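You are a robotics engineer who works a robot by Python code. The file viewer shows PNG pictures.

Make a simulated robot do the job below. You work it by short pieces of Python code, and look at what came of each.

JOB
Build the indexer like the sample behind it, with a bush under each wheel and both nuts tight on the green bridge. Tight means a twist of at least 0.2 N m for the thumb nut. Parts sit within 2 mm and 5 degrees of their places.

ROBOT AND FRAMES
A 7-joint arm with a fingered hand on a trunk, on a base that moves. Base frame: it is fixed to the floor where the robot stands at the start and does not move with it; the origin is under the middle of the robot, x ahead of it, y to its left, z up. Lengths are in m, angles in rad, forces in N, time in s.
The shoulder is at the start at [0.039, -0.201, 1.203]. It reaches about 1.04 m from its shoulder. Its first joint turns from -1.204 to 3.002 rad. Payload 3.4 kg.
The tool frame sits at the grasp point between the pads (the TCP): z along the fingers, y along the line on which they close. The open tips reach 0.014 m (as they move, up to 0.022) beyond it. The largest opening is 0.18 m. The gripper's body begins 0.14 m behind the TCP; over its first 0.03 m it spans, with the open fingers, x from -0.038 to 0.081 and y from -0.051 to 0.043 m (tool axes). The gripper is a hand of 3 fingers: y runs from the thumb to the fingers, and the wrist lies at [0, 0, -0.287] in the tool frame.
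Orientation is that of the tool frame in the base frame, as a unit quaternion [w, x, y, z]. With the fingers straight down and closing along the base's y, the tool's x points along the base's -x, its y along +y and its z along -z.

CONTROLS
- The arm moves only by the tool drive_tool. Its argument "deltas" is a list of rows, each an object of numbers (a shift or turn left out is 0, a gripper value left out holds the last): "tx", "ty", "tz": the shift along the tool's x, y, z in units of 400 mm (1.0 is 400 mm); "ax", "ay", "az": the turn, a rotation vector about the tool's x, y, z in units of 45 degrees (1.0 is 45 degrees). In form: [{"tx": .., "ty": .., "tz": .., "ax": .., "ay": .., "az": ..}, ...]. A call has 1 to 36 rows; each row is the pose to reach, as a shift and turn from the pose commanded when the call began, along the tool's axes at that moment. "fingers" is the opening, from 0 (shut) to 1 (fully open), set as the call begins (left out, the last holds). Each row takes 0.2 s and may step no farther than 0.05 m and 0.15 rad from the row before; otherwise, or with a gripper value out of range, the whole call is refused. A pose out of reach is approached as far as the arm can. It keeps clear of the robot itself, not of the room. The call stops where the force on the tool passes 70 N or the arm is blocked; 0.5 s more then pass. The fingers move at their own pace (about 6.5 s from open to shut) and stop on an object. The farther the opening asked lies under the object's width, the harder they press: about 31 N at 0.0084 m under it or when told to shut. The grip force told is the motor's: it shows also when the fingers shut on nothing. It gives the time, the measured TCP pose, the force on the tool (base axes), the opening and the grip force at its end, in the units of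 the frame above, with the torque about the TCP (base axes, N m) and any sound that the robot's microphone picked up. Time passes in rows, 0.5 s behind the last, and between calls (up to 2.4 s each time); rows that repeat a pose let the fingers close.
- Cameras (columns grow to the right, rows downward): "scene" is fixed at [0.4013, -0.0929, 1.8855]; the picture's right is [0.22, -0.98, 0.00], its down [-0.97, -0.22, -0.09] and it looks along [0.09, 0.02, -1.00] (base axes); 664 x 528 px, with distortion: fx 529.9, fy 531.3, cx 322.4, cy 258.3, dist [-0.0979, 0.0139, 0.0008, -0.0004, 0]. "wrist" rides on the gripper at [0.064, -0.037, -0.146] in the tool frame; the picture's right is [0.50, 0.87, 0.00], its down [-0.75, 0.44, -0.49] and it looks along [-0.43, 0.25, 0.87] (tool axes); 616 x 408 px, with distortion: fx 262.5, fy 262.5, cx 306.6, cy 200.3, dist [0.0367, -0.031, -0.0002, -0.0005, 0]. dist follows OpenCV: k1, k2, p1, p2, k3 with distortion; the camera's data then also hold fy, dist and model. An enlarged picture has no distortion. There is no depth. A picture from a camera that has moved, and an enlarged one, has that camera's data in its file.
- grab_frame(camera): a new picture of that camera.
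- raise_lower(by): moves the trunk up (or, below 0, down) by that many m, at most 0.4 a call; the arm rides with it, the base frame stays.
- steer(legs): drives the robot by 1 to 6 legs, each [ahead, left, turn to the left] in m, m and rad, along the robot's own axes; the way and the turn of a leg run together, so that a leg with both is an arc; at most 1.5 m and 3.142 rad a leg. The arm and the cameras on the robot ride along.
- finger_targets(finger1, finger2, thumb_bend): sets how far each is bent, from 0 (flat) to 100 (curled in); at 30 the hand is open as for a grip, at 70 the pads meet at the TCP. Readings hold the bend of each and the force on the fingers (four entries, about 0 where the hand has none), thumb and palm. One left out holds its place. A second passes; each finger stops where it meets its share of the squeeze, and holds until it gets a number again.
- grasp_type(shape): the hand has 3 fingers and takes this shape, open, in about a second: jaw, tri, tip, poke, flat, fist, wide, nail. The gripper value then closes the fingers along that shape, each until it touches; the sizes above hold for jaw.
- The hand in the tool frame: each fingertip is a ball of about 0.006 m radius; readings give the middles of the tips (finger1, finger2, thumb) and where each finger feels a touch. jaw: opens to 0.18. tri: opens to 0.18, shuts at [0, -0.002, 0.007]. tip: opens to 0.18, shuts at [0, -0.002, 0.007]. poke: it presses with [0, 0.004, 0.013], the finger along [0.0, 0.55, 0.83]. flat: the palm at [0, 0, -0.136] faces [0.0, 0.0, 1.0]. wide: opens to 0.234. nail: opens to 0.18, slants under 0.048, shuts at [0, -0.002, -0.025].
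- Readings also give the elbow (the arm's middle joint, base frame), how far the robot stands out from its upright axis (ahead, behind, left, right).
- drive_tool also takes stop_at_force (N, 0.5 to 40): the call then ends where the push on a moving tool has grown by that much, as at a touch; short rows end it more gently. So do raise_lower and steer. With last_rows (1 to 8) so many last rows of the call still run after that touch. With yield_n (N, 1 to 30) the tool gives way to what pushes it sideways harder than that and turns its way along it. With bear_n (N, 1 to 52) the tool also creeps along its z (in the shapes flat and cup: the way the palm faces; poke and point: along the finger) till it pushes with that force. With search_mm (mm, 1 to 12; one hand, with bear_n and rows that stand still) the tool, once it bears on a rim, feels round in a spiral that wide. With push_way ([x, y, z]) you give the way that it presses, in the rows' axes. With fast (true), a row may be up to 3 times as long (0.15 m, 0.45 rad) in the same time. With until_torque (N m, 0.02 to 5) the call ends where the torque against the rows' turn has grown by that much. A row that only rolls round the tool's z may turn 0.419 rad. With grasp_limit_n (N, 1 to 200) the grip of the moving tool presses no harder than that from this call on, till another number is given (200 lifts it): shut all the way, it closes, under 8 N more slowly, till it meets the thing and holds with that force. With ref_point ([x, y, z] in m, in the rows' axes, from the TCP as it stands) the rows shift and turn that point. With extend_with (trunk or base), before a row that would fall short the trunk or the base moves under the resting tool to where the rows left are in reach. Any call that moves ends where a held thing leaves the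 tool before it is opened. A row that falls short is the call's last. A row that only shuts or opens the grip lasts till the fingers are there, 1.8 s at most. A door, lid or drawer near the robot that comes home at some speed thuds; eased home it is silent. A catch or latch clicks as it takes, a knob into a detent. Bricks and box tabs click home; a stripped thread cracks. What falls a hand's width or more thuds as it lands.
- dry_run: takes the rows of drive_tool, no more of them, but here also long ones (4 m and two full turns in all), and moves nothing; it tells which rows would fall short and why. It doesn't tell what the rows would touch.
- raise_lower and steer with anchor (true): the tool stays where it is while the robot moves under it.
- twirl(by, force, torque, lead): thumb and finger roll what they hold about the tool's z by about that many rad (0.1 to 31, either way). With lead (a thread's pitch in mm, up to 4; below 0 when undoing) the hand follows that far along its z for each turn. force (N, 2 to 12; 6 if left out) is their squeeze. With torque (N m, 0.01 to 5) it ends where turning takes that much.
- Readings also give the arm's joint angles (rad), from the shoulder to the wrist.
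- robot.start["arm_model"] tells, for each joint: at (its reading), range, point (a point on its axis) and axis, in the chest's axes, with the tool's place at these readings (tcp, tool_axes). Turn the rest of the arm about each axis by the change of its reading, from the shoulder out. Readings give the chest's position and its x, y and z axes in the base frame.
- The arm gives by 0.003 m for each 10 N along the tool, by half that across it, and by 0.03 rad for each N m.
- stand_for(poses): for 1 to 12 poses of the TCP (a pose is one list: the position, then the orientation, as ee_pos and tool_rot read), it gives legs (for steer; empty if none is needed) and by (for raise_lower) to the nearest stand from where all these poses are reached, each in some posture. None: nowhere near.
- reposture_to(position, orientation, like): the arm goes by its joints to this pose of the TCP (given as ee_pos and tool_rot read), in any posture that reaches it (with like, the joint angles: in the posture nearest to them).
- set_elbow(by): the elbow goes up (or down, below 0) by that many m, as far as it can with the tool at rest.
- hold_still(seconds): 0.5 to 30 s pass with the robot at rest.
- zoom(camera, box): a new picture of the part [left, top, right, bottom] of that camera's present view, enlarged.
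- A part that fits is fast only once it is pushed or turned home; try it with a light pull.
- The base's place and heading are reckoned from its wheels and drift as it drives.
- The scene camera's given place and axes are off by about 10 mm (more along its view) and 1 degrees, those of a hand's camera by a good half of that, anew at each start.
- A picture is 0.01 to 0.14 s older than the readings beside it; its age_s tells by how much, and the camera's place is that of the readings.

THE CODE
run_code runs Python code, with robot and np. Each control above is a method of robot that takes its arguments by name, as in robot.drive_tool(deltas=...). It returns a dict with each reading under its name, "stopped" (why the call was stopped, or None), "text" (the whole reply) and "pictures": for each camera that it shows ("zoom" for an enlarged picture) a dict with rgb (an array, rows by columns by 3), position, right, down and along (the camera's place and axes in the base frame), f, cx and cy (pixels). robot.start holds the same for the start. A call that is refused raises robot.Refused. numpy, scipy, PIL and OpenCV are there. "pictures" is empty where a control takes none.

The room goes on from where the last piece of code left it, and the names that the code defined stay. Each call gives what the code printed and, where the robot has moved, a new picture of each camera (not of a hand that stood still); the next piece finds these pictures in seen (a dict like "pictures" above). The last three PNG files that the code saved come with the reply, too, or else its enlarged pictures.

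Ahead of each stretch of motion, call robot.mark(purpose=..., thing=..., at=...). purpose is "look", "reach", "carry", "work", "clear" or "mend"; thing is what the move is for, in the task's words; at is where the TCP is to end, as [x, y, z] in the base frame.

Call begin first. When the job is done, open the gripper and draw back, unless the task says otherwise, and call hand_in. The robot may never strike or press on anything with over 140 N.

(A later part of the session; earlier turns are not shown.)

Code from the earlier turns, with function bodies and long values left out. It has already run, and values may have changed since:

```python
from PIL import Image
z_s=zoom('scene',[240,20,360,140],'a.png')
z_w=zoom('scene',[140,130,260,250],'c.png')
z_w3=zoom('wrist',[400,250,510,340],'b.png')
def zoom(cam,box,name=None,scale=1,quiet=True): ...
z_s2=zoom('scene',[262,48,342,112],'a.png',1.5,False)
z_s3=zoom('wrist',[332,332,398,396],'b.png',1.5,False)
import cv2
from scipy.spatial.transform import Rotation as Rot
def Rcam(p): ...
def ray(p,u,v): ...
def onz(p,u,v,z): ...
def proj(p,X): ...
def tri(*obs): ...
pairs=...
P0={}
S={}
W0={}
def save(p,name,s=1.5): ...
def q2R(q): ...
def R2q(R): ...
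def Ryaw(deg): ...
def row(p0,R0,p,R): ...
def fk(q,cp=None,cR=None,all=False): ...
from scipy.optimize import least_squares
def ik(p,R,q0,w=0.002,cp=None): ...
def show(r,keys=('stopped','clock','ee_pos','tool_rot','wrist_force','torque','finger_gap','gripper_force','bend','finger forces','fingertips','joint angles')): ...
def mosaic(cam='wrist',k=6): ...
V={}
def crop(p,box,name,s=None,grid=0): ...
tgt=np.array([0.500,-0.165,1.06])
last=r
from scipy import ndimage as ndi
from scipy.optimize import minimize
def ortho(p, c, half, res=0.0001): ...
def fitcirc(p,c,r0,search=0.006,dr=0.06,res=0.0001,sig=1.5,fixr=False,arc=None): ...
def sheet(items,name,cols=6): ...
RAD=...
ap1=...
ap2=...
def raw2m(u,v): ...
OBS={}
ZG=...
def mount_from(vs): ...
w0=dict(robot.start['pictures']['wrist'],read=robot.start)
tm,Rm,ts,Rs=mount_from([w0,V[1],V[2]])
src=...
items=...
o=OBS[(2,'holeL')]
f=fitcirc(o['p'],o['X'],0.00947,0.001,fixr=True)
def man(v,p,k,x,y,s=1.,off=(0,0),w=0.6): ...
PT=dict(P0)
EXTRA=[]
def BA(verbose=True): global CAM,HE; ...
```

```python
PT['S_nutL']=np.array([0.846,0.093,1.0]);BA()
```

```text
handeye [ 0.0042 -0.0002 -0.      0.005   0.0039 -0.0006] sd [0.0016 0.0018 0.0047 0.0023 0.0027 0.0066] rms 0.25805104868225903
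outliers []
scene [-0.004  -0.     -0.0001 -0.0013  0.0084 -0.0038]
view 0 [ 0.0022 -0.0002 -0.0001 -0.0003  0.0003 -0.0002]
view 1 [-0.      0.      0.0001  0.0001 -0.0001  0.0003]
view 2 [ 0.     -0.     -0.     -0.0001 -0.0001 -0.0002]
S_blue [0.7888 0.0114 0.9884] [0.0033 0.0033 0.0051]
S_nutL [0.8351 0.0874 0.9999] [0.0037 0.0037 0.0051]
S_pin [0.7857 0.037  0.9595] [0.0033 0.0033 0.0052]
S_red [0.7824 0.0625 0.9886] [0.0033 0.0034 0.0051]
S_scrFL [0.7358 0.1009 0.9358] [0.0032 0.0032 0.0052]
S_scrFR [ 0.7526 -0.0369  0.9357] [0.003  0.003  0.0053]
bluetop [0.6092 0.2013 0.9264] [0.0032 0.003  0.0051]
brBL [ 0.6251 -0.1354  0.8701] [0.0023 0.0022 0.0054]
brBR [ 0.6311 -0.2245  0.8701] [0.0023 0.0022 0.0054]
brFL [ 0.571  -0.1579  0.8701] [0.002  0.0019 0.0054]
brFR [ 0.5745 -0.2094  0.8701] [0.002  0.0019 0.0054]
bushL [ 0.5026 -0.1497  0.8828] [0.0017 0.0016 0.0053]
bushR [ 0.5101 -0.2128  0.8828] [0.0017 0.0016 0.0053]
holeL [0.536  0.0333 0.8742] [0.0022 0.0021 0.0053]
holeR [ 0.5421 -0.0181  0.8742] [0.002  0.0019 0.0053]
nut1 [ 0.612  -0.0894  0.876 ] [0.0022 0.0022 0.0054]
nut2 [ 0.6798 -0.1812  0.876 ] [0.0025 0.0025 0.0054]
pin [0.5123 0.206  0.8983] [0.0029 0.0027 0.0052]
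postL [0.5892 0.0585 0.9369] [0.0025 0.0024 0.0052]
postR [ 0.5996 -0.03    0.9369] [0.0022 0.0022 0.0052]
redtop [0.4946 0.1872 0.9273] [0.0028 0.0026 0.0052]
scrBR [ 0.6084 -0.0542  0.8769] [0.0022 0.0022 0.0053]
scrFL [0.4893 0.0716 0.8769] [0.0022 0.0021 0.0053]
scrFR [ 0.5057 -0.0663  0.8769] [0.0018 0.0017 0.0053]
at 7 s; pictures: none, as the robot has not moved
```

```python
CMD=[tgt.copy(),Ryaw(40)]
def cal(v,p=None):
    p=V[v] if p is None else p
    o,R=CAM[v]; return dict(p,position=o,right=R[:,0],down=R[:,1],along=R[:,2])
def toolpose(p):
    Rt=Rcam(p)@Rm.T; return p['position']-Rt@tm,Rt
def hecal(p):
    pt,Rt=toolpose(p);R=Rt@HE[1]; return dict(p,position=pt+Rt@HE[0],right=R[:,0],down=R[:,1],along=R[:,2])
def path(way,R1,n,rad=0.03,rot_span=(0,1)):
    P=[CMD[0]]+[np.array(w,float) for w in way]; pts_=[P[0]]
    for i in range(1,len(P)-1):
        a,b,c=P[i-1],P[i],P[i+1];la,lc=np.linalg.norm(a-b),np.linalg.norm(c-b)
        s=b+(a-b)/la*min(rad,la*0.5);e=b+(c-b)/lc*min(rad,lc*0.5)
        pts_+=[(1-t)**2*s+2*t*(1-t)*b+t*t*e for t in np.linspace(0,1,12)]
    pts_=np.array(pts_+[P[-1]]);L=np.r_[0,np.cumsum(np.linalg.norm(np.diff(pts_,axis=0),axis=1))]
    rv=Rot.from_matrix(R1@CMD[1].T).as_rotvec();out=[]
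    for i in range(1,n+1):
        t=i/n;s=t*t*(3-2*t);u=np.clip((t-rot_span[0])/(rot_span[1]-rot_span[0]),0,1);u=u*u*(3-2*u)
        out.append((np.array([np.interp(s*L[-1],L,pts_[:,j]) for j in range(3)]),Rot.from_rotvec(rv*u).as_matrix()@CMD[1]))
    return out
def run(poses,dry=False,**kw):
    global last
    rows=[row(CMD[0],CMD[1],p,R) for p,R in poses]
    if dry: return robot.dry_run(deltas=rows)['text']
    r=robot.drive_tool(deltas=rows,**kw);last=r
    if r['stopped'] or 'bear_n' in kw or 'yield_n' in kw: CMD[0]=np.array(r['ee_pos']);CMD[1]=poses[-1][1]
    else: CMD[0],CMD[1]=np.array(poses[-1][0]),poses[-1][1]
    show(r)
    known={'stopped','text','clock','ee_pos','tool_rot','wrist_force','torque','finger_gap','gripper_force','shape','bend','finger forces','fingertips','joint angles','elbow','trunk travel left (down, up)','robot x, y, heading','stands out','chest position','chest axes','pictures'}
    ex={k:v for k,v in r.items() if k not in known}
    if ex: print('  extra',ex)
    return r
def go(way,R1=None,n=10,rad=0.03,rot_span=(0,1),hold=0,**kw):
    ps=path(way,CMD[1] if R1 is None else R1,n,rad,rot_span); return run(ps+[ps[-1]]*hold,**kw)
b=PT['bushL']
print(go([[b[0],b[1],0.925]],n=22,dry=True))
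robot.mark(purpose='reach',thing='bush',at=[b[0],b[1],0.89])
go([[b[0],b[1],0.925]],n=22,fingers=0.25)
V[3]=mosaic();V[3]['read']=last
crop(V[3],[1340,700,2340,1600],'a.png',1.1)
```

```text
every row is in reach
fingertips at the last pose, as now bent (base frame): [[0.408, -0.166, 0.918], [0.535, -0.06, 0.918], [0.564, -0.223, 0.918]]
stopped: None | clock: 13.9 | ee_pos: [0.5026, -0.1506, 0.9257] | tool_rot: [-0.002, -0.341, 0.94, 0.0] | wrist_force: [0.3, 0.0, -0.2] | torque: [-0.05, 0.01, 0.01] | finger_gap: 0.0431 | gripper_force: 0.1 | bend: [60.0, 60.0, 61.0] | finger forces: [0.1, 0.0, 0.1, 0.0, 0.1, 0.0] | fingertips: [[0.0248, 0.0145, 0.008], [-0.0255, 0.0137, 0.0082], [-0.0004, -0.0281, 0.0082]] | joint angles: [1.419, 1.199, -1.285, 2.061, -1.604, 1.688, 1.723]
  extra {"joints allow a turn about the tool's z of": [1.222, -4.712]}
a.png [1340, 700, 2340, 1600] scale 1.1
at 14 s; pictures: scene, wrist, a.png
```

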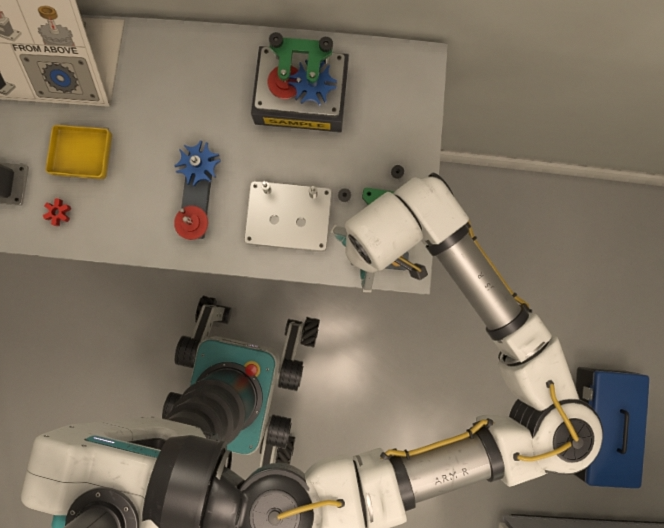

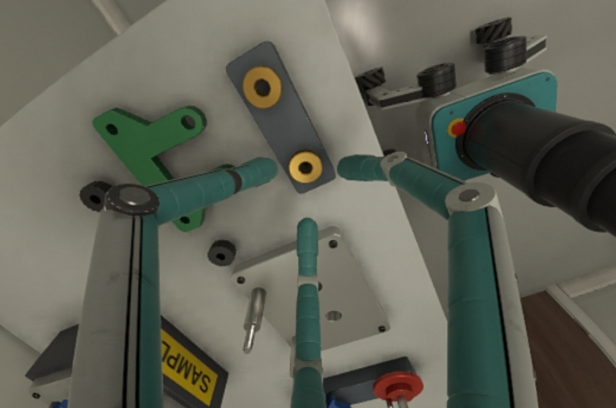

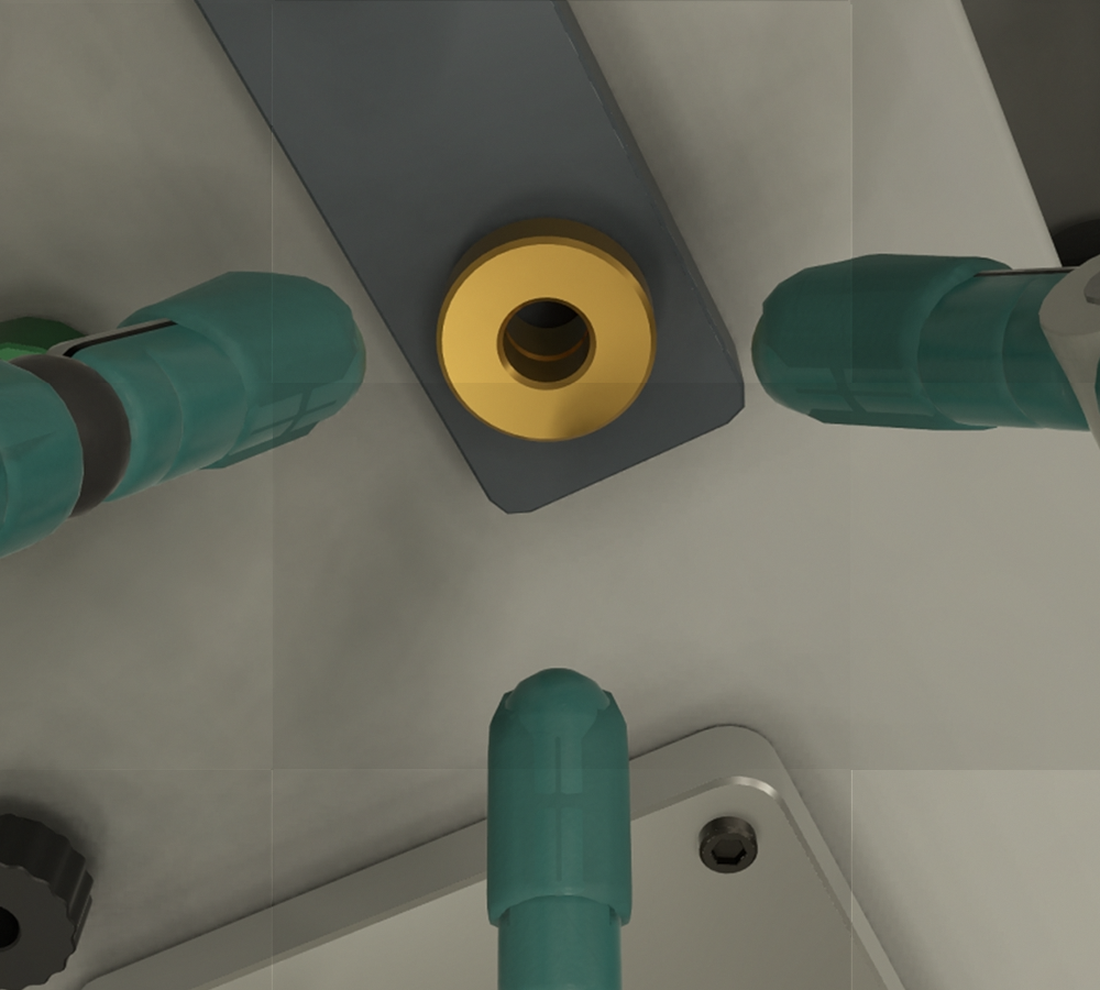

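```python
RFIX={'bushR':0.00582,'bushL':0.00582,'holeR':0.00947,'holeL':0.00947}
def addview(v,keys,search=0.002):
    items=[];p=hecal(V[v])
    for k in keys:
        f=fitcirc(p,PT[k],RFIX.get(k,RAD.get(k)),search,0.06,fixr=k in RFIX);f['p']=V[v];OBS[(v,k)]=f;items.append((k,f['vis']))
        print(k,((f['X']-PT[k])*1000).round(2),round(f['r']*2000,2))
    return items
items=addview(3,['bushR','bushL','holeL','scrFR','scrFL','scrBR','brBL','brBR','brFR','nut1']);sheet(items,'a.png')
BA()
def drawball(im,p,c,r,col=(255,0,255)):
    d=c-p['position'];L=np.linalg.norm(d);d/=L;a=np.cross(d,[0.3,0.2,1]);a/=np.linalg.norm(a);b=np.cross(d,a)
    for t in np.linspace(0,2*np.pi,36,endpoint=False):
        u=proj(p,c+r*(np.cos(t)*a+np.sin(t)*b))[0];cv2.circle(im,(int(round(u[0])),int(round(u[1]))),1,col,-1)
def tipsheet(vs,name):
    items=[]
    for v in vs:
        p=dict(V[v],position=HE[0],right=HE[1][:,0],down=HE[1][:,1],along=HE[1][:,2]);im=p['rgb'].copy()
        for i,c in enumerate(np.array(V[v]['read']['fingertips'])):
            drawball(im,p,c,0.006);u=proj(p,c)[0].round().astype(int)
            items.append((f'{v} f{i} {u}',np.array(Image.fromarray(im).crop((u[0]-130,u[1]-130,u[0]+130,u[1]+130)).resize((390,390),Image.LANCZOS))))
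    sheet(items,name,3)
tipsheet([2,3],'b.png')
```

```text
bushR [1.09 0.51 0.  ] 11.64
bushL [ 1.12 -0.24  0.  ] 11.64
holeL [ 0.78 -2.28  0.  ] 18.94
scrFR [ 1.06 -1.18  0.  ] 8.22
scrFL [ 1.31 -2.29  0.  ] 7.1
scrBR [-0.22 -1.46  0.  ] 8.26
brBL [-0.24 -0.23  0.  ] 8.3
brBR [-0.1   0.69  0.  ] 8.42
brFR [0.19 0.43 0.  ] 10.56
nut1 [-0.17 -0.93  0.  ] 8.46
handeye [ 0.0045 -0.001   0.0008  0.0056  0.0017  0.0011] sd [0.0015 0.0014 0.0047 0.0017 0.0021 0.0066] rms 0.3121750294717321
outliers []
scene [-0.0047  0.0006  0.0044 -0.0009  0.0066 -0.0053]
view 0 [ 0.0013 -0.001   0.      0.0005  0.0004 -0.0002]
view 1 [-0.      0.0001  0.0003  0.0012 -0.0003  0.0003]
view 2 [ 0.0005  0.0001 -0.0007 -0.0006 -0.0004 -0.0002]
view 3 [-0.0005 -0.0002  0.0003 -0.0006 -0.0005 -0.0001]
S_blue [0.7934 0.0126 0.9857] [0.0022 0.0032 0.0048]
S_nutL [0.8402 0.0893 0.9974] [0.0025 0.0036 0.0048]
S_pin [0.7903 0.0385 0.9566] [0.0023 0.0032 0.0048]
S_red [0.787  0.0642 0.9859] [0.0023 0.0032 0.0048]
S_scrFL [0.7401 0.103  0.9326] [0.0024 0.003  0.0048]
S_scrFR [ 0.7569 -0.036   0.9324] [0.002  0.003  0.0049]
bluetop [0.6126 0.2045 0.9229] [0.0027 0.0024 0.0048]
brBL [ 0.6281 -0.1351  0.8661] [0.0016 0.0022 0.0048]
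brBR [ 0.6342 -0.2251  0.8661] [0.0016 0.0022 0.0048]
brFL [ 0.5735 -0.1577  0.8661] [0.0014 0.0019 0.0048]
brFR [ 0.5769 -0.2098  0.8661] [0.0015 0.0019 0.0048]
bushL [ 0.5046 -0.1494  0.8786] [0.0013 0.0016 0.0048]
bushR [ 0.5121 -0.213   0.8786] [0.0014 0.0016 0.0048]
holeL [0.5386 0.0351 0.87  ] [0.0018 0.0018 0.0048]
holeR [ 0.5446 -0.0166  0.87  ] [0.0016 0.0018 0.0048]
nut1 [ 0.615  -0.0887  0.872 ] [0.0016 0.0021 0.0048]
nut2 [ 0.6834 -0.1814  0.872 ] [0.0017 0.0025 0.0048]
pin [0.5149 0.2094 0.8943] [0.0027 0.002  0.0048]
postL [0.5921 0.0605 0.9334] [0.002  0.0021 0.0048]
postR [ 0.6025 -0.0287  0.9334] [0.0017 0.0021 0.0048]
redtop [0.4969 0.1905 0.9236] [0.0025 0.0019 0.0048]
scrBR [ 0.6114 -0.0532  0.8727] [0.0016 0.0021 0.0048]
scrFL [0.4916 0.0739 0.8727] [0.0019 0.0017 0.0048]
scrFR [ 0.5079 -0.0653  0.8727] [0.0014 0.0016 0.0048]
at 14 s; pictures: a.png, b.png
```

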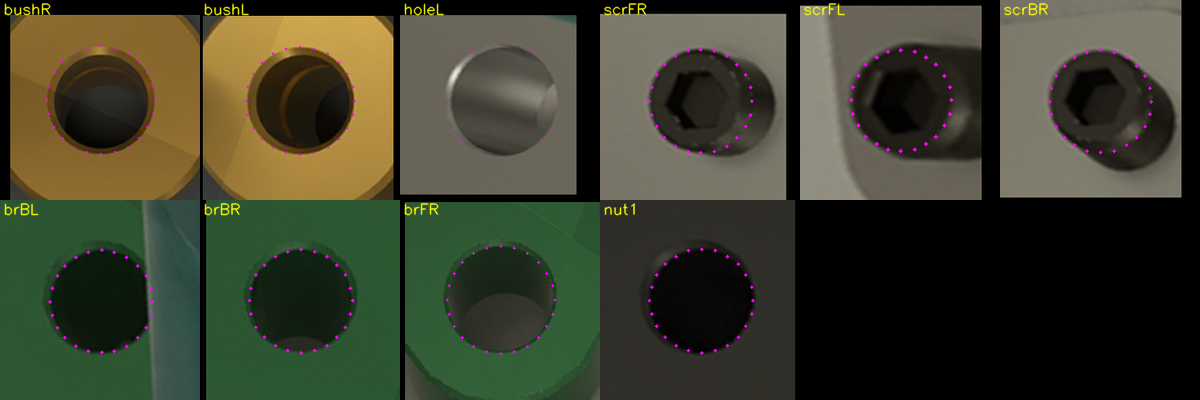

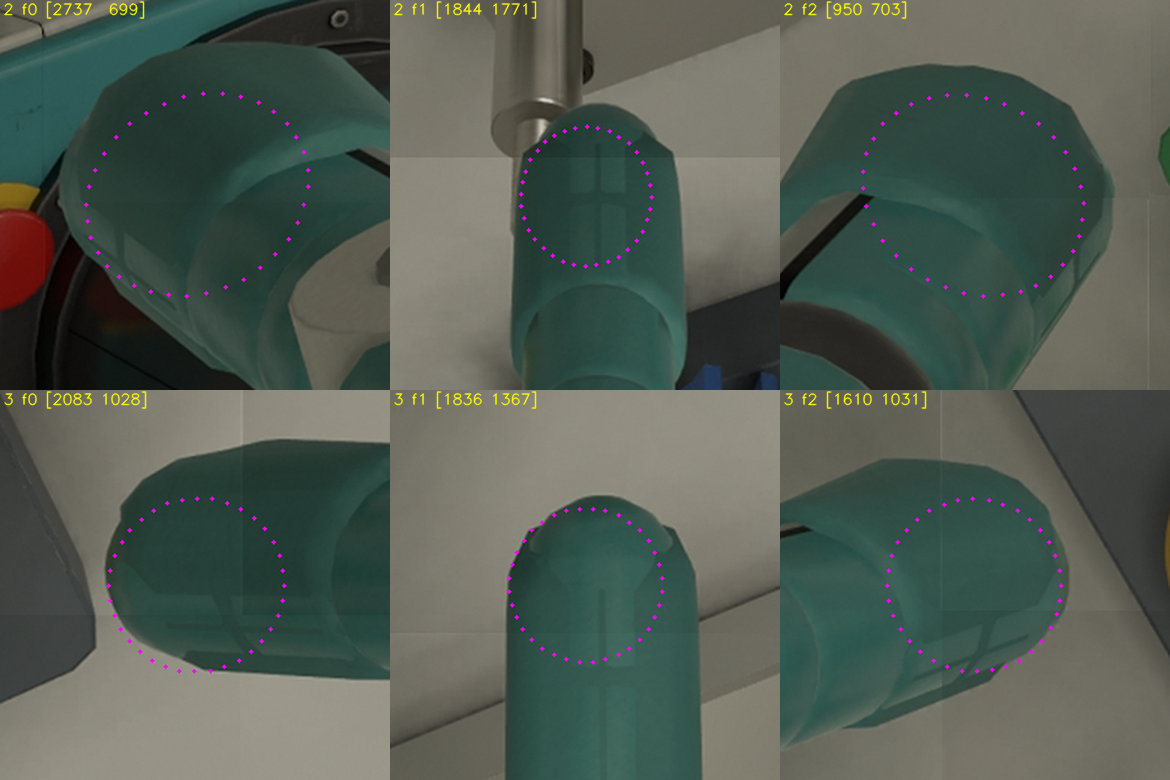

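```python
OBS.pop((3,'scrFL'));OBS.pop((3,'brBL'))
for k in('brBR','brFR','nut1'): OBS[(3,k)]['w']=0.4
TIPOBS=[(3,1,(1846.7,1362),2,4),(3,0,(2085,1021),4,4),(3,2,(1610.5,1026),4,4),(2,1,(1852.7,1760),2,5),(2,0,(2726,690),6,12),(2,2,(963,690),6,12)]
def tipres(X,t,R,C):
    r=[]
    for v,i,uv,su,sv in TIPOBS:
        c=(np.array(V[v]['read']['fingertips'][i])-t)@R
        r+=[(c[0]/c[2]*1575+1842.1-uv[0])/np.hypot(su,2),(c[1]/c[2]*1575+1204.3-uv[1])/np.hypot(sv,2)]
    return r
EXTRA[:]=[tipres];BA();print(np.round(tipres(None,*HE,None),1))
def truepose(v):
    o,R=CAM[v];Rt=R@HE[1].T;return o-Rt@HE[0],Rt
def report(v):
    p,R=truepose(v);print('true',p,'cmd',CMD[0],'diff mm',((p-CMD[0])*1000).round(2),'rot deg',np.degrees(Rot.from_matrix(R@CMD[1].T).as_rotvec()).round(2));return p-CMD[0]
off=report(3)
def circ(im,p,c,r,col=(255,0,255),n=60):
    t=np.linspace(0,2*np.pi,n,endpoint=False)
    for u in proj(p,np.array(c)+r*np.stack([np.cos(t),np.sin(t),0*t],1)): im[int(round(u[1])),int(round(u[0]))]=col
p=cal(3);im=p['rgb'].copy();b=PT['bushL']
circ(im,p,b,0.0122);circ(im,p,b-[0,0,0.0008],0.013,(0,255,255));circ(im,p,b-[0,0,0.008],0.013,(0,255,0));circ(im,p,b-[0,0,0.008],0.005,(0,255,0));circ(im,p,b-[0,0,0.020],0.005,(255,255,255));circ(im,p,b-[0,0,0.0008],0.005,(0,255,255))
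u=proj(p,b)[0];crop(im,[u[0]-130,u[1]-140,u[0]+130,u[1]+120],'a.png',3.5)
```

```text
handeye [ 0.0045 -0.0014 -0.001   0.0042  0.002   0.0058] sd [0.0005 0.0004 0.0006 0.0016 0.0018 0.003 ] rms 0.27374263597409504
outliers []
scene [-0.0036  0.0002  0.0069 -0.0002  0.0071 -0.0101]
view 0 [ 0.0006 -0.0005 -0.      0.0001  0.0005 -0.0001]
view 1 [-0.0001  0.0001  0.0003  0.0011 -0.0001  0.0005]
view 2 [ 0.0006  0.0001 -0.0006 -0.0008 -0.0007 -0.0002]
view 3 [-0.0004 -0.0002  0.0003 -0.     -0.0004 -0.    ]
S_blue [0.795  0.0111 0.9875] [0.0012 0.0014 0.0012]
S_nutL [0.8422 0.0876 0.9992] [0.0014 0.0016 0.0012]
S_pin [0.792  0.037  0.9583] [0.0012 0.0014 0.0013]
S_red [0.7888 0.0627 0.9877] [0.0012 0.0014 0.0012]
S_scrFL [0.742  0.1018 0.9344] [0.0012 0.0014 0.0013]
S_scrFR [ 0.7582 -0.0374  0.9341] [0.0011 0.0012 0.0015]
bluetop [0.6149 0.204  0.9248] [0.0013 0.0014 0.0012]
brBL [ 0.6289 -0.1359  0.8675] [0.0007 0.0008 0.0011]
brBR [ 0.6344 -0.226   0.8675] [0.0007 0.0007 0.0011]
brFL [ 0.5741 -0.1583  0.8675] [0.0006 0.0006 0.0011]
brFR [ 0.5773 -0.2104  0.8675] [0.0006 0.0006 0.0011]
bushL [ 0.5051 -0.1496  0.8802] [0.0005 0.0006 0.0011]
bushR [ 0.5123 -0.2134  0.8802] [0.0005 0.0005 0.0011]
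holeL [0.54   0.0349 0.8718] [0.0008 0.0009 0.0011]
holeR [ 0.5458 -0.017   0.8718] [0.0007 0.0008 0.0011]
nut1 [ 0.6159 -0.0894  0.8736] [0.0007 0.0008 0.0011]
nut2 [ 0.6838 -0.1825  0.8736] [0.0008 0.0008 0.0011]
pin [0.5171 0.2094 0.8963] [0.0012 0.0014 0.0012]
postL [0.5938 0.06   0.9351] [0.0009 0.0011 0.0011]
postR [ 0.6037 -0.0294  0.9351] [0.0007 0.0009 0.0011]
redtop [0.4991 0.1905 0.9256] [0.0012 0.0013 0.0012]
scrBR [ 0.6125 -0.0538  0.8743] [0.0007 0.0008 0.0011]
scrFL [0.4931 0.074  0.8743] [0.0008 0.001  0.0011]
scrFR [ 0.5088 -0.0654  0.8743] [0.0005 0.0007 0.0011]
[-1.6 -0.7  0.2  0.1  1.4  0.2 -0.3  0.2  0.8  0.2  0.1  1.3]
true [ 0.5038 -0.1487  0.9248] cmd [ 0.5026 -0.1497  0.925 ] diff mm [ 1.2   0.98 -0.22] rot deg [-0.18  0.12 -0.21]
a.png [1706, 872, 1966, 1132] scale 3.5
at 14 s; pictures: a.png
```

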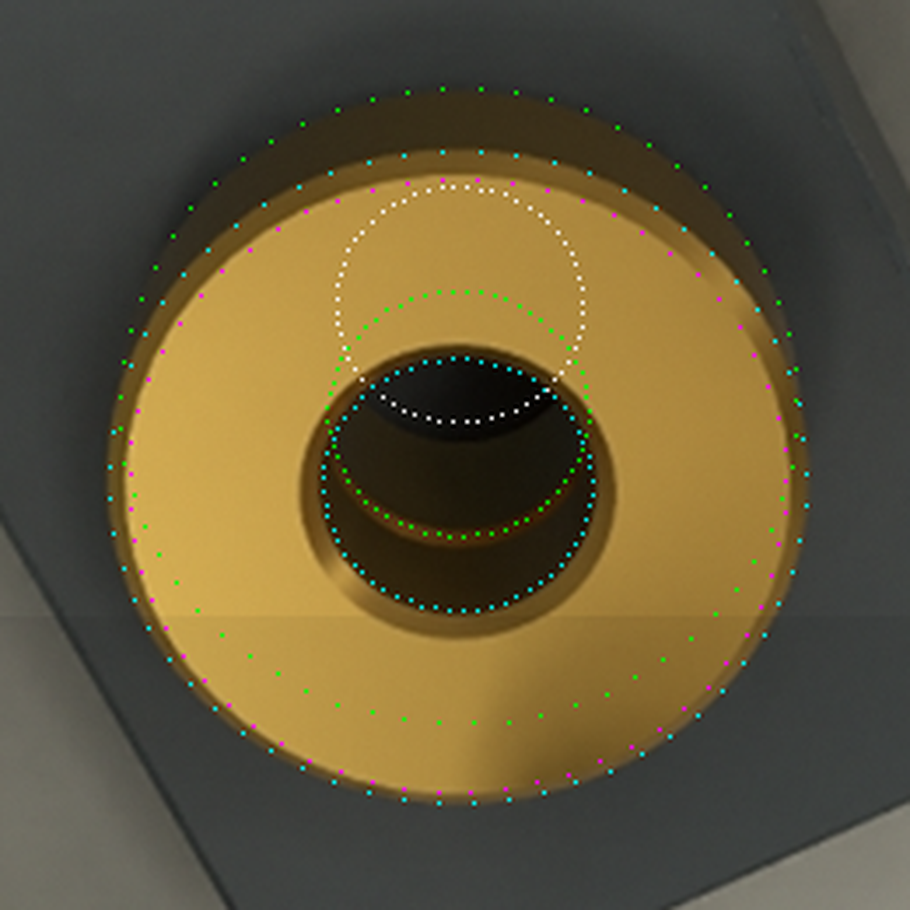

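```python
pw=dict(last['pictures']['wrist'],read=last)
print(mount_from([pw])[:2]);print(mount_from([w0])[:2])
for p in (pw,V[3],seen['wrist']):
    a,R=toolpose(p);print(a,np.degrees(Rot.from_matrix(R@CMD[1].T).as_rotvec()))
print(last['text'])
# did the camera really move between the end of the call and rest?
def bushpx(p):
    return fitcirc(hecal(dict(p,position=V[3]['position'],right=V[3]['right'],down=V[3]['down'],along=V[3]['along'])),PT['bushL'],0.0126,0.003,0.04,sig=4)['X']
print(bushpx(pw),bushpx(seen['wrist']))
```

```text
Traceback (most recent call last):
  File "code20", line 2, in <module>
    pw=dict(last['pictures']['wrist'],read=last)
            ~~~~~~~~~~~~~~~~^^^^^^^^^
KeyError: 'wrist'
at 14 s; pictures: none, as the robot has not moved
```

```python
print(mount_from([w0])[:2])
for p in (V[3],seen['wrist'],robot.grab_frame(camera='wrist')['pictures']['wrist']):
    a,R=toolpose(p);print(a,np.degrees(Rot.from_matrix(R@CMD[1].T).as_rotvec()))
print(last['text'])
for v in (1,2,3): print(toolpose(V[v])[0],V[v]['read']['ee_pos'])
```

```text
(array([ 0.0636, -0.038 , -0.1451]), array([[ 0.502 , -0.7537, -0.4242],
       [ 0.8649,  0.4361,  0.2485],
       [-0.0023, -0.4917,  0.8708]]))
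[ 0.5042 -0.1485  0.9245] [-0.1791  0.1437 -0.2067]
[ 0.5042 -0.1485  0.9245] [-0.1791  0.1437 -0.2067]
[ 0.5042 -0.1485  0.9245] [-0.1791  0.1437 -0.2067]
clock: 13.9
ee_pos: [0.5026, -0.1506, 0.9257]
tool_rot: [-0.002, -0.341, 0.94, 0.0]
wrist_force: [0.3, 0.0, -0.2]
torque: [-0.05, 0.01, 0.01]
finger_gap: 0.0431
gripper_force: 0.1
shape: tip
bend: [60.0, 60.0, 61.0]
finger forces: [0.1, 0.0, 0.1, 0.0, 0.1, 0.0]
fingertips: [[0.0248, 0.0145, 0.008], [-0.0255, 0.0137, 0.0082], [-0.0004, -0.0281, 0.0082]]
joint angles: [1.419, 1.199, -1.285, 2.061, -1.604, 1.688, 1.723]
elbow: [0.293, -0.4296, 1.1746]
joints allow a turn about the tool's z of: [1.222, -4.712]
trunk travel left (down, up): [-0.311, 0.232]
robot x, y, heading: [0.088, 0.1179, -0.002]
stands out: [0.516, 0.27, 0.254, 0.632]
chest position: [0.1118, 0.1121, 1.2057]
chest axes: [[0.9979, -0.0023, -0.0651], [0.0026, 1.0, 0.0052], [0.0651, -0.0054, 0.9979]]
[ 0.4529 -0.2582  1.1928] [0.4525, -0.2578, 1.1932]
[ 0.4997 -0.1643  1.0609] [0.4999, -0.1643, 1.0604]
[ 0.5042 -0.1485  0.9245] [0.5026, -0.1506, 0.9257]
at 14 s; pictures: none, as the robot has not moved
```

```python
def fuse(v,cmd=None):
    p=V[v]
    if 'raw' not in p: p['raw']=toolpose(p)
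    ps=[p['raw'][0],np.array(p['read']['ee_pos'])];Rs=[p['raw'][1],q2R(p['read']['tool_rot'])];w=[1,1]
    if cmd is not None: ps.append(cmd[0]);Rs.append(cmd[1]);w.append(1.5);p['cmd']=(cmd[0].copy(),cmd[1].copy())
    pt=np.average(ps,0,w);Rt=Rot.from_matrix(Rs).mean(w).as_matrix();R=Rt@Rm
    p.update(position=pt+Rt@tm,right=R[:,0],down=R[:,1],along=R[:,2])
def snap(v,cmd=True):
    V[v]=mosaic();V[v]['read']=last;fuse(v,CMD if cmd else None)
    print('view',v,'raw-cmd',((V[v]['raw'][0]-CMD[0])*1000).round(1),((np.array(last['ee_pos'])-CMD[0])*1000).round(1))
fuse(1);fuse(2,[tgt,Ryaw(40)]);fuse(3,CMD);BA(False);off=report(3)
for k in('bushL','bushR','holeL','holeR'):print(k,PT[k])
b=PT['bushL']-off
zt=b[2]-0.008+0.0148
print(b,zt)
robot.mark(purpose='reach',thing='bush',at=[b[0],b[1],zt+0.001])
go([[b[0],b[1],zt+0.015],[b[0],b[1],zt+0.001]],n=12,fingers=0.2,stop_at_force=3)
snap(4)
crop(V[4],[1540,900,2140,1450],'a.png',1.8)
```

```text
handeye [ 0.0041 -0.0011 -0.0011  0.0052  0.0043  0.007 ] sd [0.0005 0.0004 0.0006 0.0016 0.0018 0.003 ] rms 0.264345571281269
outliers []
true [ 0.503  -0.1495  0.9251] cmd [ 0.5026 -0.1497  0.925 ] diff mm [0.42 0.19 0.14] rot deg [-0.09  0.09 -0.13]
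bushL [ 0.5043 -0.1505  0.8811]
bushR [ 0.5114 -0.2141  0.8811]
holeL [0.539  0.0333 0.8727]
holeR [ 0.5448 -0.0184  0.8726]
[ 0.5038 -0.1507  0.881 ] 0.887783206922084
stopped: None | clock: 16.9 | ee_pos: [0.504, -0.1496, 0.8889] | tool_rot: [-0.002, -0.341, 0.94, 0.0] | wrist_force: [0.3, -0.2, 0.2] | torque: [-0.03, -0.01, -0.05] | finger_gap: 0.0353 | gripper_force: 0.1 | bend: [62.0, 62.0, 62.0] | finger forces: [0.0, 0.0, 0.0, 0.1, 0.0, 0.0] | fingertips: [[0.0212, 0.012, 0.007], [-0.0212, 0.0124, 0.0064], [-0.0004, -0.0238, 0.0074]] | joint angles: [1.388, 1.206, -1.347, 2.058, -1.655, 1.611, 1.714]
  extra {"joints allow a turn about the tool's z of": [1.222, -4.712]}
view 4 raw-cmd [-0.3  1.4  0.5] [0.2 1.1 0.1]
a.png [1540, 900, 2140, 1450] scale 1.8
at 17 s; pictures: scene, wrist, a.png
```

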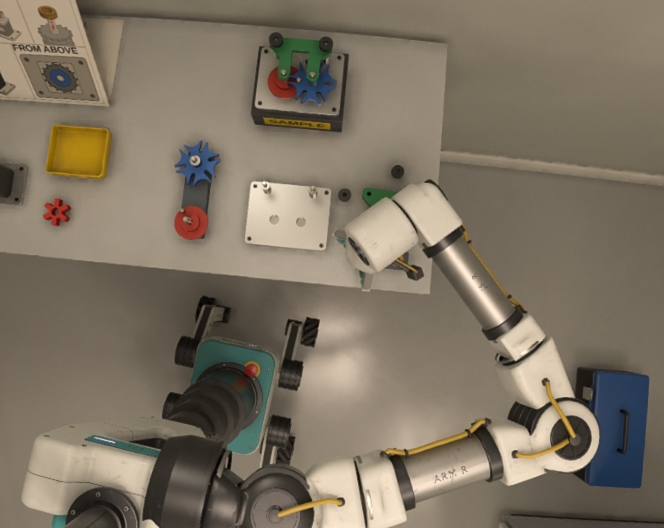

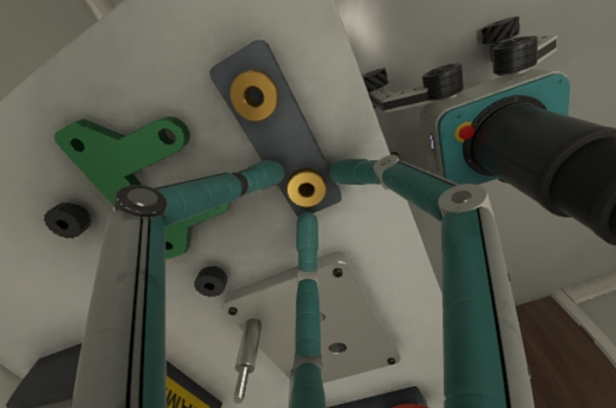

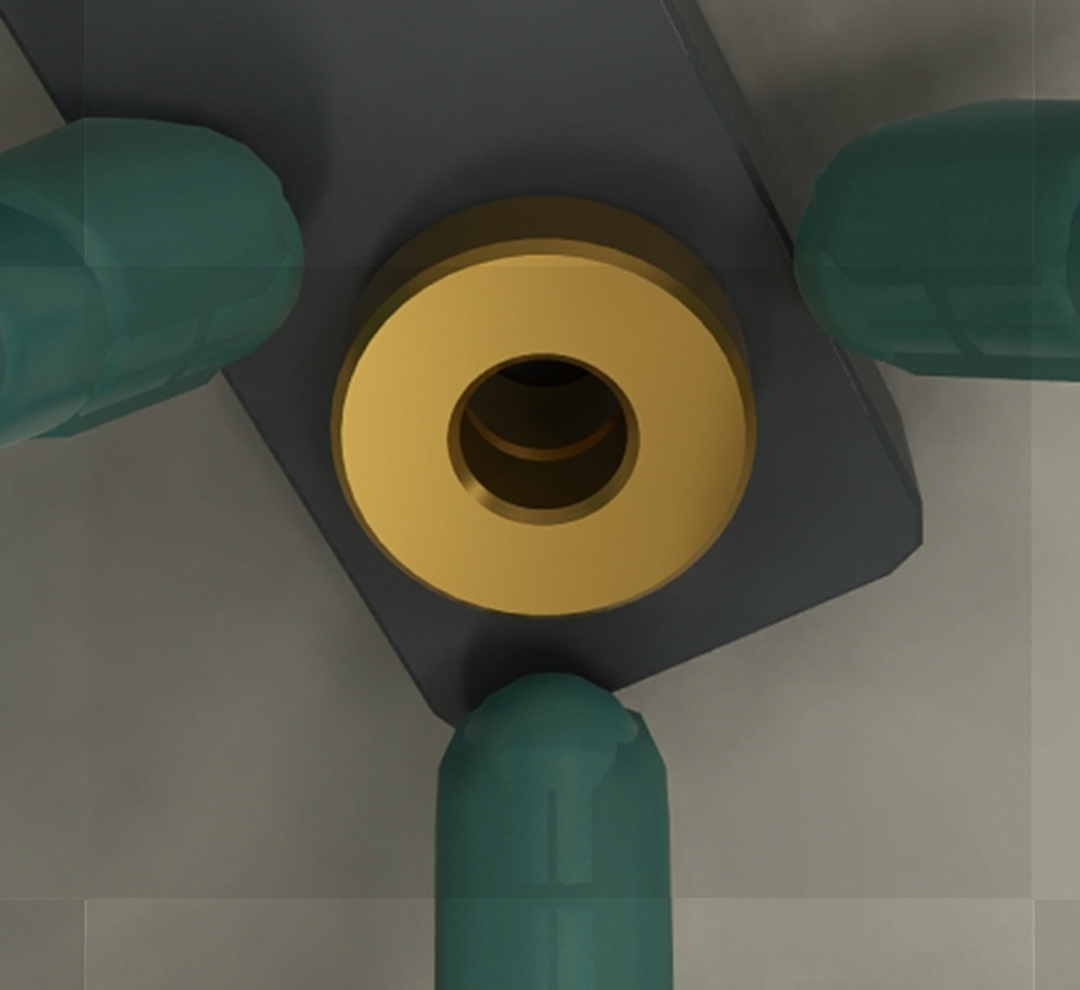

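```python
items=addview(4,['bushR','bushL','holeL','scrFR','scrBR','brBR','brFR','nut1','nut2'])
for k in('brBR','brFR','nut1','nut2'): OBS[(4,k)]['w']=0.4
BA(False);off=report(4)
for k in('bushL','bushR','holeL','holeR'):print(k,PT[k])
for v in (2,3,4):
    f=fitcirc(cal(v),PT['bushL'],0.0124,0.0005,0.015);print(f['X'],f['r']*1000);items.append(('o',f['vis']))
sheet(items,'a.png');tipsheet([4],'b.png')
p,R=truepose(4);print('bush in tool',(PT['bushL']-p)@R)
```

```text
bushR [0.38 0.41 0.  ] 11.64
bushL [0.39 0.46 0.  ] 11.64
holeL [0.37 1.04 0.  ] 18.94
scrFR [0.39 0.72 0.  ] 8.43
scrBR [0.59 0.79 0.  ] 8.44
brBR [0.76 0.5  0.  ] 8.51
brFR [0.46 0.38 0.  ] 10.7
nut1 [0.63 0.81 0.  ] 8.63
nut2 [0.84 0.61 0.  ] 8.62
handeye [ 0.0042 -0.0012 -0.001   0.0049  0.0038  0.007 ] sd [0.0004 0.0004 0.0006 0.0014 0.0015 0.003 ] rms 0.2642747409531625
outliers []
true [ 0.5036 -0.1502  0.8888] cmd [ 0.5038 -0.1507  0.8888] diff mm [-0.22  0.51  0.03] rot deg [-0.08  0.11 -0.13]
bushL [ 0.5044 -0.1504  0.8812]
bushR [ 0.5115 -0.2139  0.8812]
holeL [0.5391 0.0334 0.873 ]
holeR [ 0.5448 -0.0183  0.873 ]
[ 0.5043 -0.1504  0.8812] 12.310275664173057
[ 0.5044 -0.1504  0.8812] 12.2966321978566
[ 0.5044 -0.1504  0.8812] 12.29349068897038
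bush in tool [-0.0005 -0.0006  0.0076]
at 17 s; pictures: a.png, b.png
```

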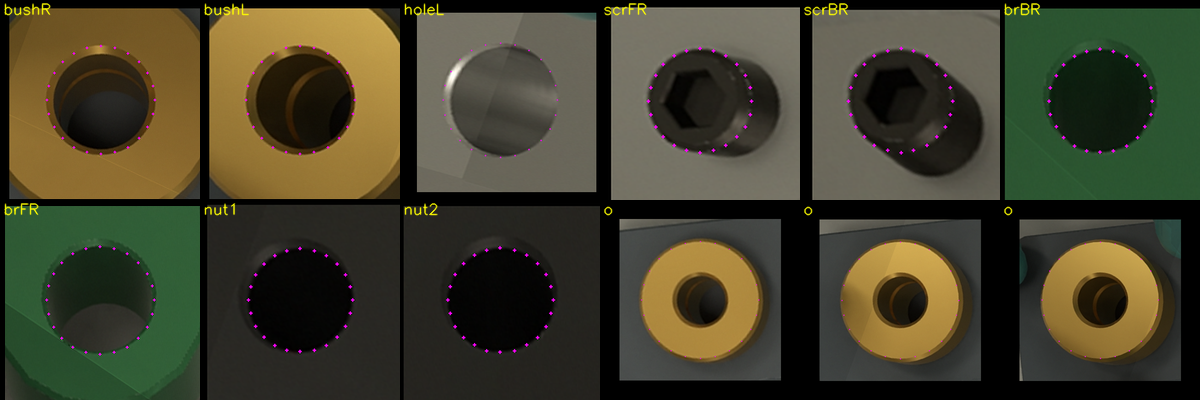

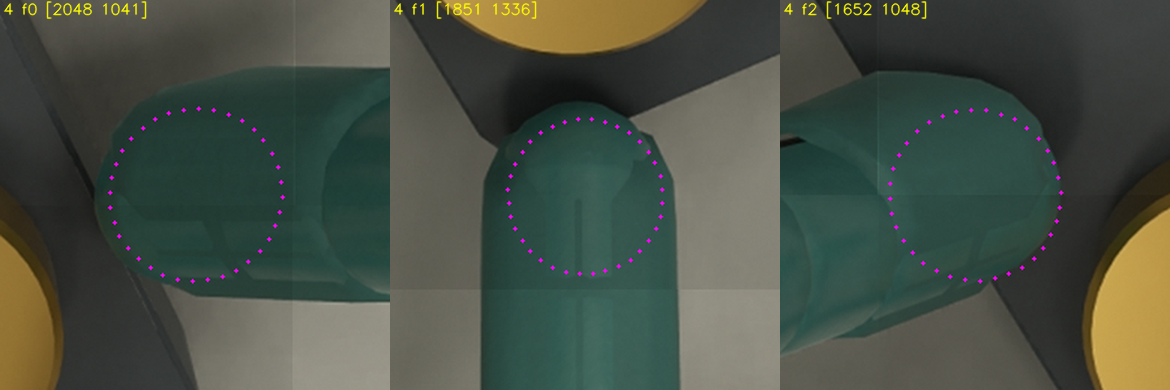

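```python
def line(p1,n,R1=None):
    p1=np.array(p1,float);R1=CMD[1] if R1 is None else R1;rv=Rot.from_matrix(R1@CMD[1].T).as_rotvec()
    return [(CMD[0]+(p1-CMD[0])*i/n,Rot.from_rotvec(rv*i/n).as_matrix()@CMD[1]) for i in range(1,n+1)]
c0=CMD[0].copy()
ps=[(c0+np.array([0.0007,-0.0002,0])*min(1,i/2)+[0,0,-0.0005*i],CMD[1]) for i in range(1,9)]
r=run(ps,stop_at_force=2);print(r['text'])
def quick(v,box=(270,150,345,225)):
    V[v]=zoom('wrist',list(box));V[v]['read']=last
def bush_in_tool(p,z0=0.006,r0=0.0123,c0=(0,0)):
    F=np.diag([-1.,1,-1]);R=F@HE[1];q=dict(p,position=F@HE[0],right=R[:,0],down=R[:,1],along=R[:,2])
    f=fitcirc(q,F@np.array([c0[0],c0[1],z0]),r0,0.003,0.02)
    X=q['position']+(f['X']-q['position'])*r0/f['r'];return F@X,f
quick('q');X,f=bush_in_tool(V['q']);print(X);save(V['q'],'a.png')
```

```text
stopped: stopped in row 4: the force on the tool changed by as much as was asked; the commanded pose now lies on the row's line, as far along as the tool got | clock: 18.1 | ee_pos: [0.5043, -0.1498, 0.8884] | tool_rot: [-0.001, -0.341, 0.94, 0.0] | wrist_force: [-0.2, 0.2, 2.0] | torque: [0.0, 0.01, -0.01] | finger_gap: 0.0361 | gripper_force: 0.1 | bend: [62.0, 62.0, 62.0] | finger forces: [0.0, 0.3, 0.0, 0.0, 0.5, 0.0] | fingertips: [[0.0212, 0.012, 0.007], [-0.0212, 0.0124, 0.0064], [0.0004, -0.024, 0.0074]] | joint angles: [1.386, 1.206, -1.347, 2.058, -1.656, 1.609, 1.712]
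  extra {'touch': [None, [-0.0209, 0.0111, 0.0145], [-0.0006, -0.0266, 0.0142]], "joints allow a turn about the tool's z of": [1.222, -4.712], 'stopped in row 4': "the force on the tool changed by as much as was asked; the commanded pose now lies on the row's line, as far along as the tool got"}
clock: 18.1
ee_pos: [0.5043, -0.1498, 0.8884]
tool_rot: [-0.001, -0.341, 0.94, 0.0]
wrist_force: [-0.2, 0.2, 2.0]
torque: [0.0, 0.01, -0.01]
finger_gap: 0.0361
gripper_force: 0.1
shape: tip
bend: [62.0, 62.0, 62.0]
finger forces: [0.0, 0.3, 0.0, 0.0, 0.5, 0.0]
fingertips: [[0.0212, 0.012, 0.007], [-0.0212, 0.0124, 0.0064], [0.0004, -0.024, 0.0074]]
touch: [-, [-0.0209, 0.0111, 0.0145], [-0.0006, -0.0266, 0.0142]]
joint angles: [1.386, 1.206, -1.347, 2.058, -1.656, 1.609, 1.712]
elbow: [0.292, -0.4316, 1.1714]
joints allow a turn about the tool's z of: [1.222, -4.712]
trunk travel left (down, up): [-0.311, 0.232]
robot x, y, heading: [0.088, 0.1179, 0.0]
stands out: [0.514, 0.27, 0.254, 0.632]
chest position: [0.1108, 0.1118, 1.2051]
chest axes: [[0.9978, -0.0023, -0.0656], [0.0026, 1.0, 0.0051], [0.0656, -0.0053, 0.9978]]
stopped in row 4: the force on the tool changed by as much as was asked; the commanded pose now lies on the row's line, as far along as the tool got
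[-0.0002 -0.0002  0.0067]
at 18 s; pictures: scene, wrist, a.png
```

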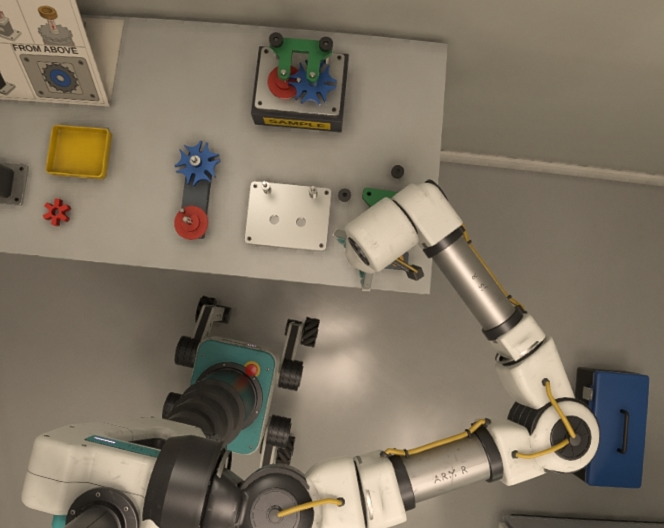

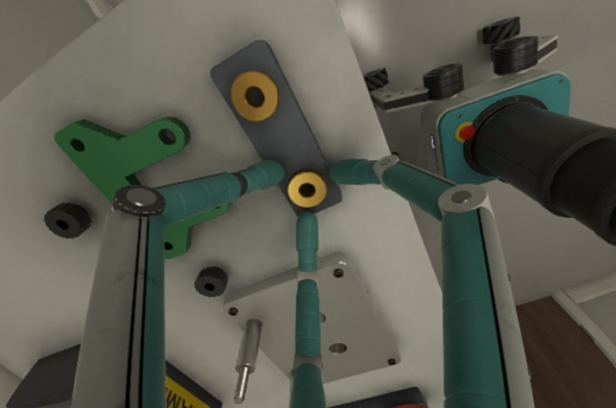

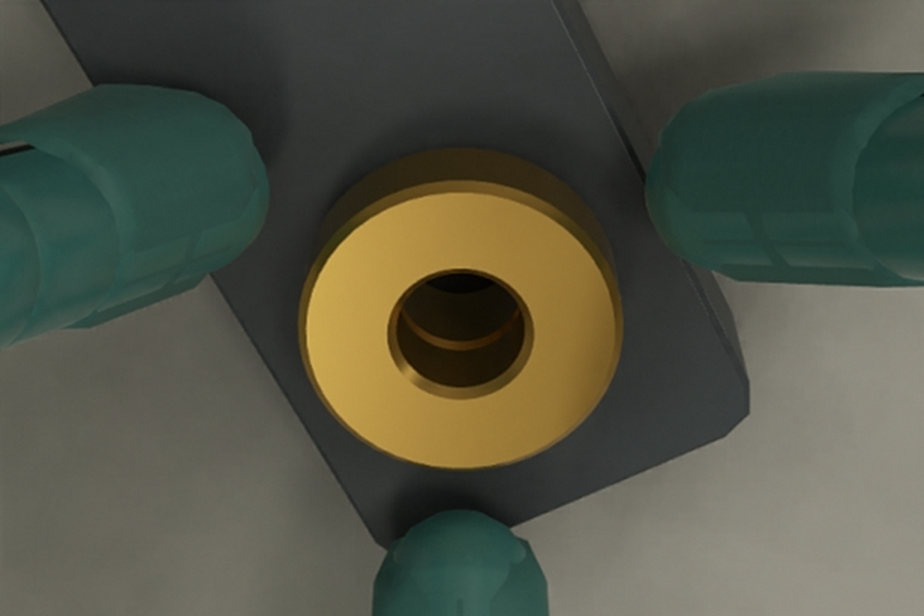

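```python
CMD[0]=np.array([c0[0]+0.0007,c0[1]-0.0002,0.8879])
def run(poses,dry=False,**kw):
    global last
    rows=[row(CMD[0],CMD[1],p,R) for p,R in poses]
    if dry: return robot.dry_run(deltas=rows)['text']
    r=robot.drive_tool(deltas=rows,**kw);last=r
    if r['stopped']:
        import re
        m=re.search(r'row (\d+)',r['stopped']);i=min(int(m.group(1)),len(poses))-1 if m else len(poses)-1
        a=CMD[0] if i==0 else poses[i-1][0];b=poses[i][0];d=b-a;e=np.array(r['ee_pos'])
        CMD[0]=a+d*((e-a)@d)/(d@d) if d@d>1e-12 else e;CMD[1]=poses[i][1]
    else: CMD[0],CMD[1]=np.array(poses[-1][0]),poses[-1][1]
    if 'bear_n' in kw or 'yield_n' in kw: CMD[0]=np.array(r['ee_pos'])
    show(r)
    known={'stopped','text','clock','ee_pos','tool_rot','wrist_force','torque','finger_gap','gripper_force','shape','bend','finger forces','fingertips','joint angles','elbow','trunk travel left (down, up)','robot x, y, heading','stands out','chest position','chest axes','pictures',"joints allow a turn about the tool's z of"}
    ex={k:v for k,v in r.items() if k not in known and not k.startswith('stopped in')}
    if ex: print('  extra',ex)
    return r
def stay(n=1,**kw): return run([(CMD[0].copy(),CMD[1])]*n,**kw)
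stay(2,fingers=0.0,grasp_limit_n=12)
quick('q');X,f=bush_in_tool(V['q']);print(X);save(V['q'],'a.png')
```

```text
stopped: None | clock: 19.5 | ee_pos: [0.5037, -0.1503, 0.8882] | tool_rot: [-0.002, -0.341, 0.94, 0.0] | wrist_force: [-0.2, -0.1, 1.1] | torque: [0.01, -0.01, -0.01] | finger_gap: 0.0231 | gripper_force: 9.1 | bend: [65.0, 66.0, 65.0] | finger forces: [8.6, 7.8, 0.0, 0.1, 8.4, 0.1] | fingertips: [[0.015, 0.0083, 0.0066], [-0.0152, 0.0091, 0.0072], [0.0, -0.0162, 0.0063]] | joint angles: [1.386, 1.203, -1.347, 2.056, -1.656, 1.611, 1.714]
  extra {'mean force': [-0.23, -0.25, 0.69], 'touch': [[0.0122, 0.0063, 0.0062], [-0.0109, 0.0068, 0.0068], [-0.0005, -0.0124, 0.006]]}
[0.0006 0.0005 0.0058]
at 20 s; pictures: scene, wrist, a.png
```

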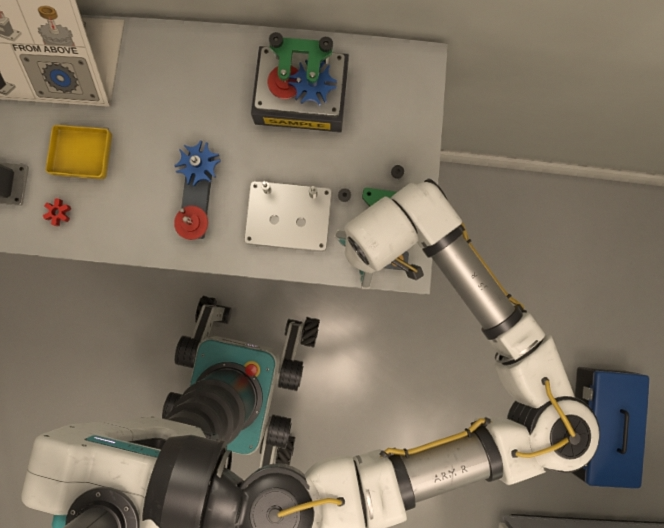

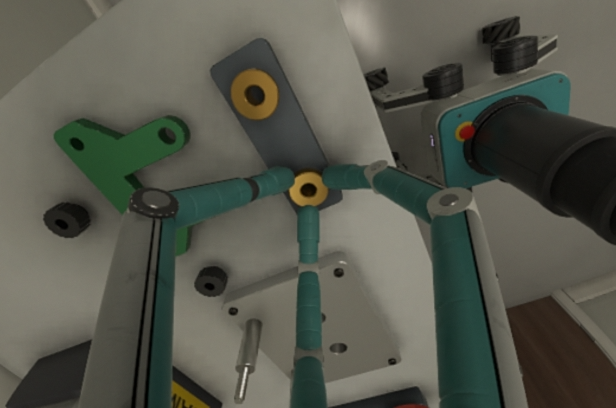

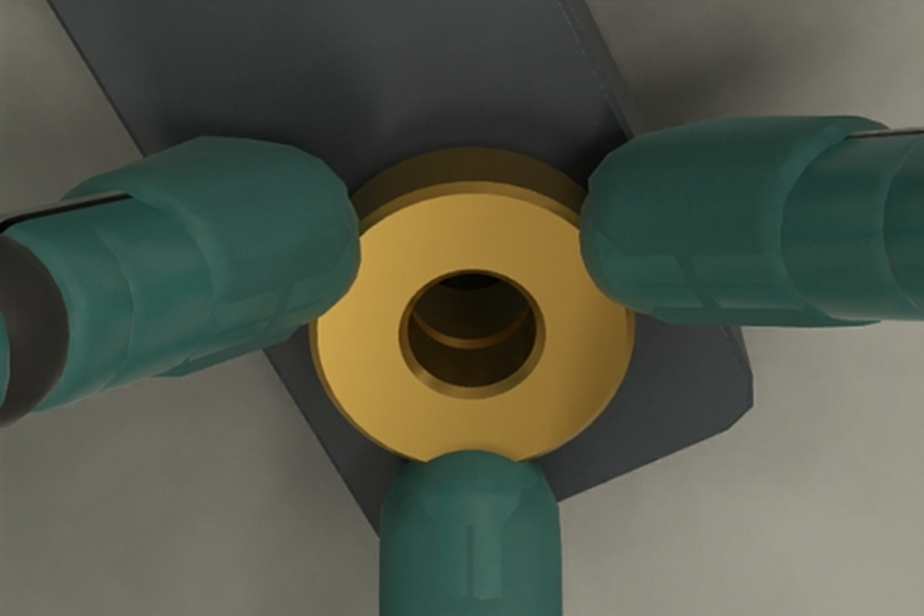

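```python
def toolcam(p): return dict(p,position=HE[0],right=HE[1][:,0],down=HE[1][:,1],along=HE[1][:,2])
p=toolcam(seen['wrist'])
for nm,uv,x in (('knuckle',(153,203),0.008),('kn edge',(129,203),0.008),('kn edge2',(153,189),0.008),('dist joint',(251,184),0.0),('dist joint top',(248,177),0.006),('prox',(110,407),0.0)):
    o,d=ray(p,*uv);print(nm,o+d*(x-o[0])/d[0])
```

```text
knuckle [ 0.008  -0.0607 -0.0742]
kn edge [ 0.008  -0.0655 -0.0784]
kn edge2 [ 0.008  -0.0639 -0.0677]
dist joint [-0.     -0.035  -0.0193]
dist joint top [ 0.006  -0.0381 -0.0252]
prox [ 0.     -0.0425 -0.1225]
at 20 s; pictures: none, as the robot has not moved
```

```python
h=PT['holeL']
robot.mark(purpose='carry',thing='bush',at=[h[0],h[1],0.888])
c=CMD[0].copy()
r=go([[c[0],c[1],0.928],[h[0],h[1],0.928],[h[0],h[1],0.912]],n=20,rad=0.02)
snap(5);X,f=bush_in_tool(V[5]);print(X)
crop(V[5],[1540,850,2140,1400],'a.png',1.8)
```

```text
stopped: None | clock: 24.6 | ee_pos: [0.5388, 0.0327, 0.9119] | tool_rot: [-0.002, -0.341, 0.94, 0.0] | wrist_force: [0.1, 0.1, 0.3] | torque: [0.03, 0.0, -0.04] | finger_gap: 0.0203 | gripper_force: 12.1 | bend: [67.0, 68.0, 66.0] | finger forces: [9.8, 8.5, 0.0, 0.1, 10.0, 0.0] | fingertips: [[0.0114, 0.0069, 0.0062], [-0.0112, 0.0061, 0.0058], [-0.0005, -0.0131, 0.0062]] | joint angles: [1.456, 0.688, -1.356, 1.913, -1.669, 1.716, 2.075]
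  extra {'touch': [[0.0119, 0.0051, 0.0124], [-0.0112, 0.0047, 0.0137], [0.0007, -0.0137, 0.012]]}
view 5 raw-cmd [ 0.3 -0.9  0.7] [-0.3 -0.7 -0.1]
[ 0.0033 -0.0029  0.0052]
a.png [1540, 850, 2140, 1400] scale 1.8
at 25 s; pictures: scene, wrist, a.png
```

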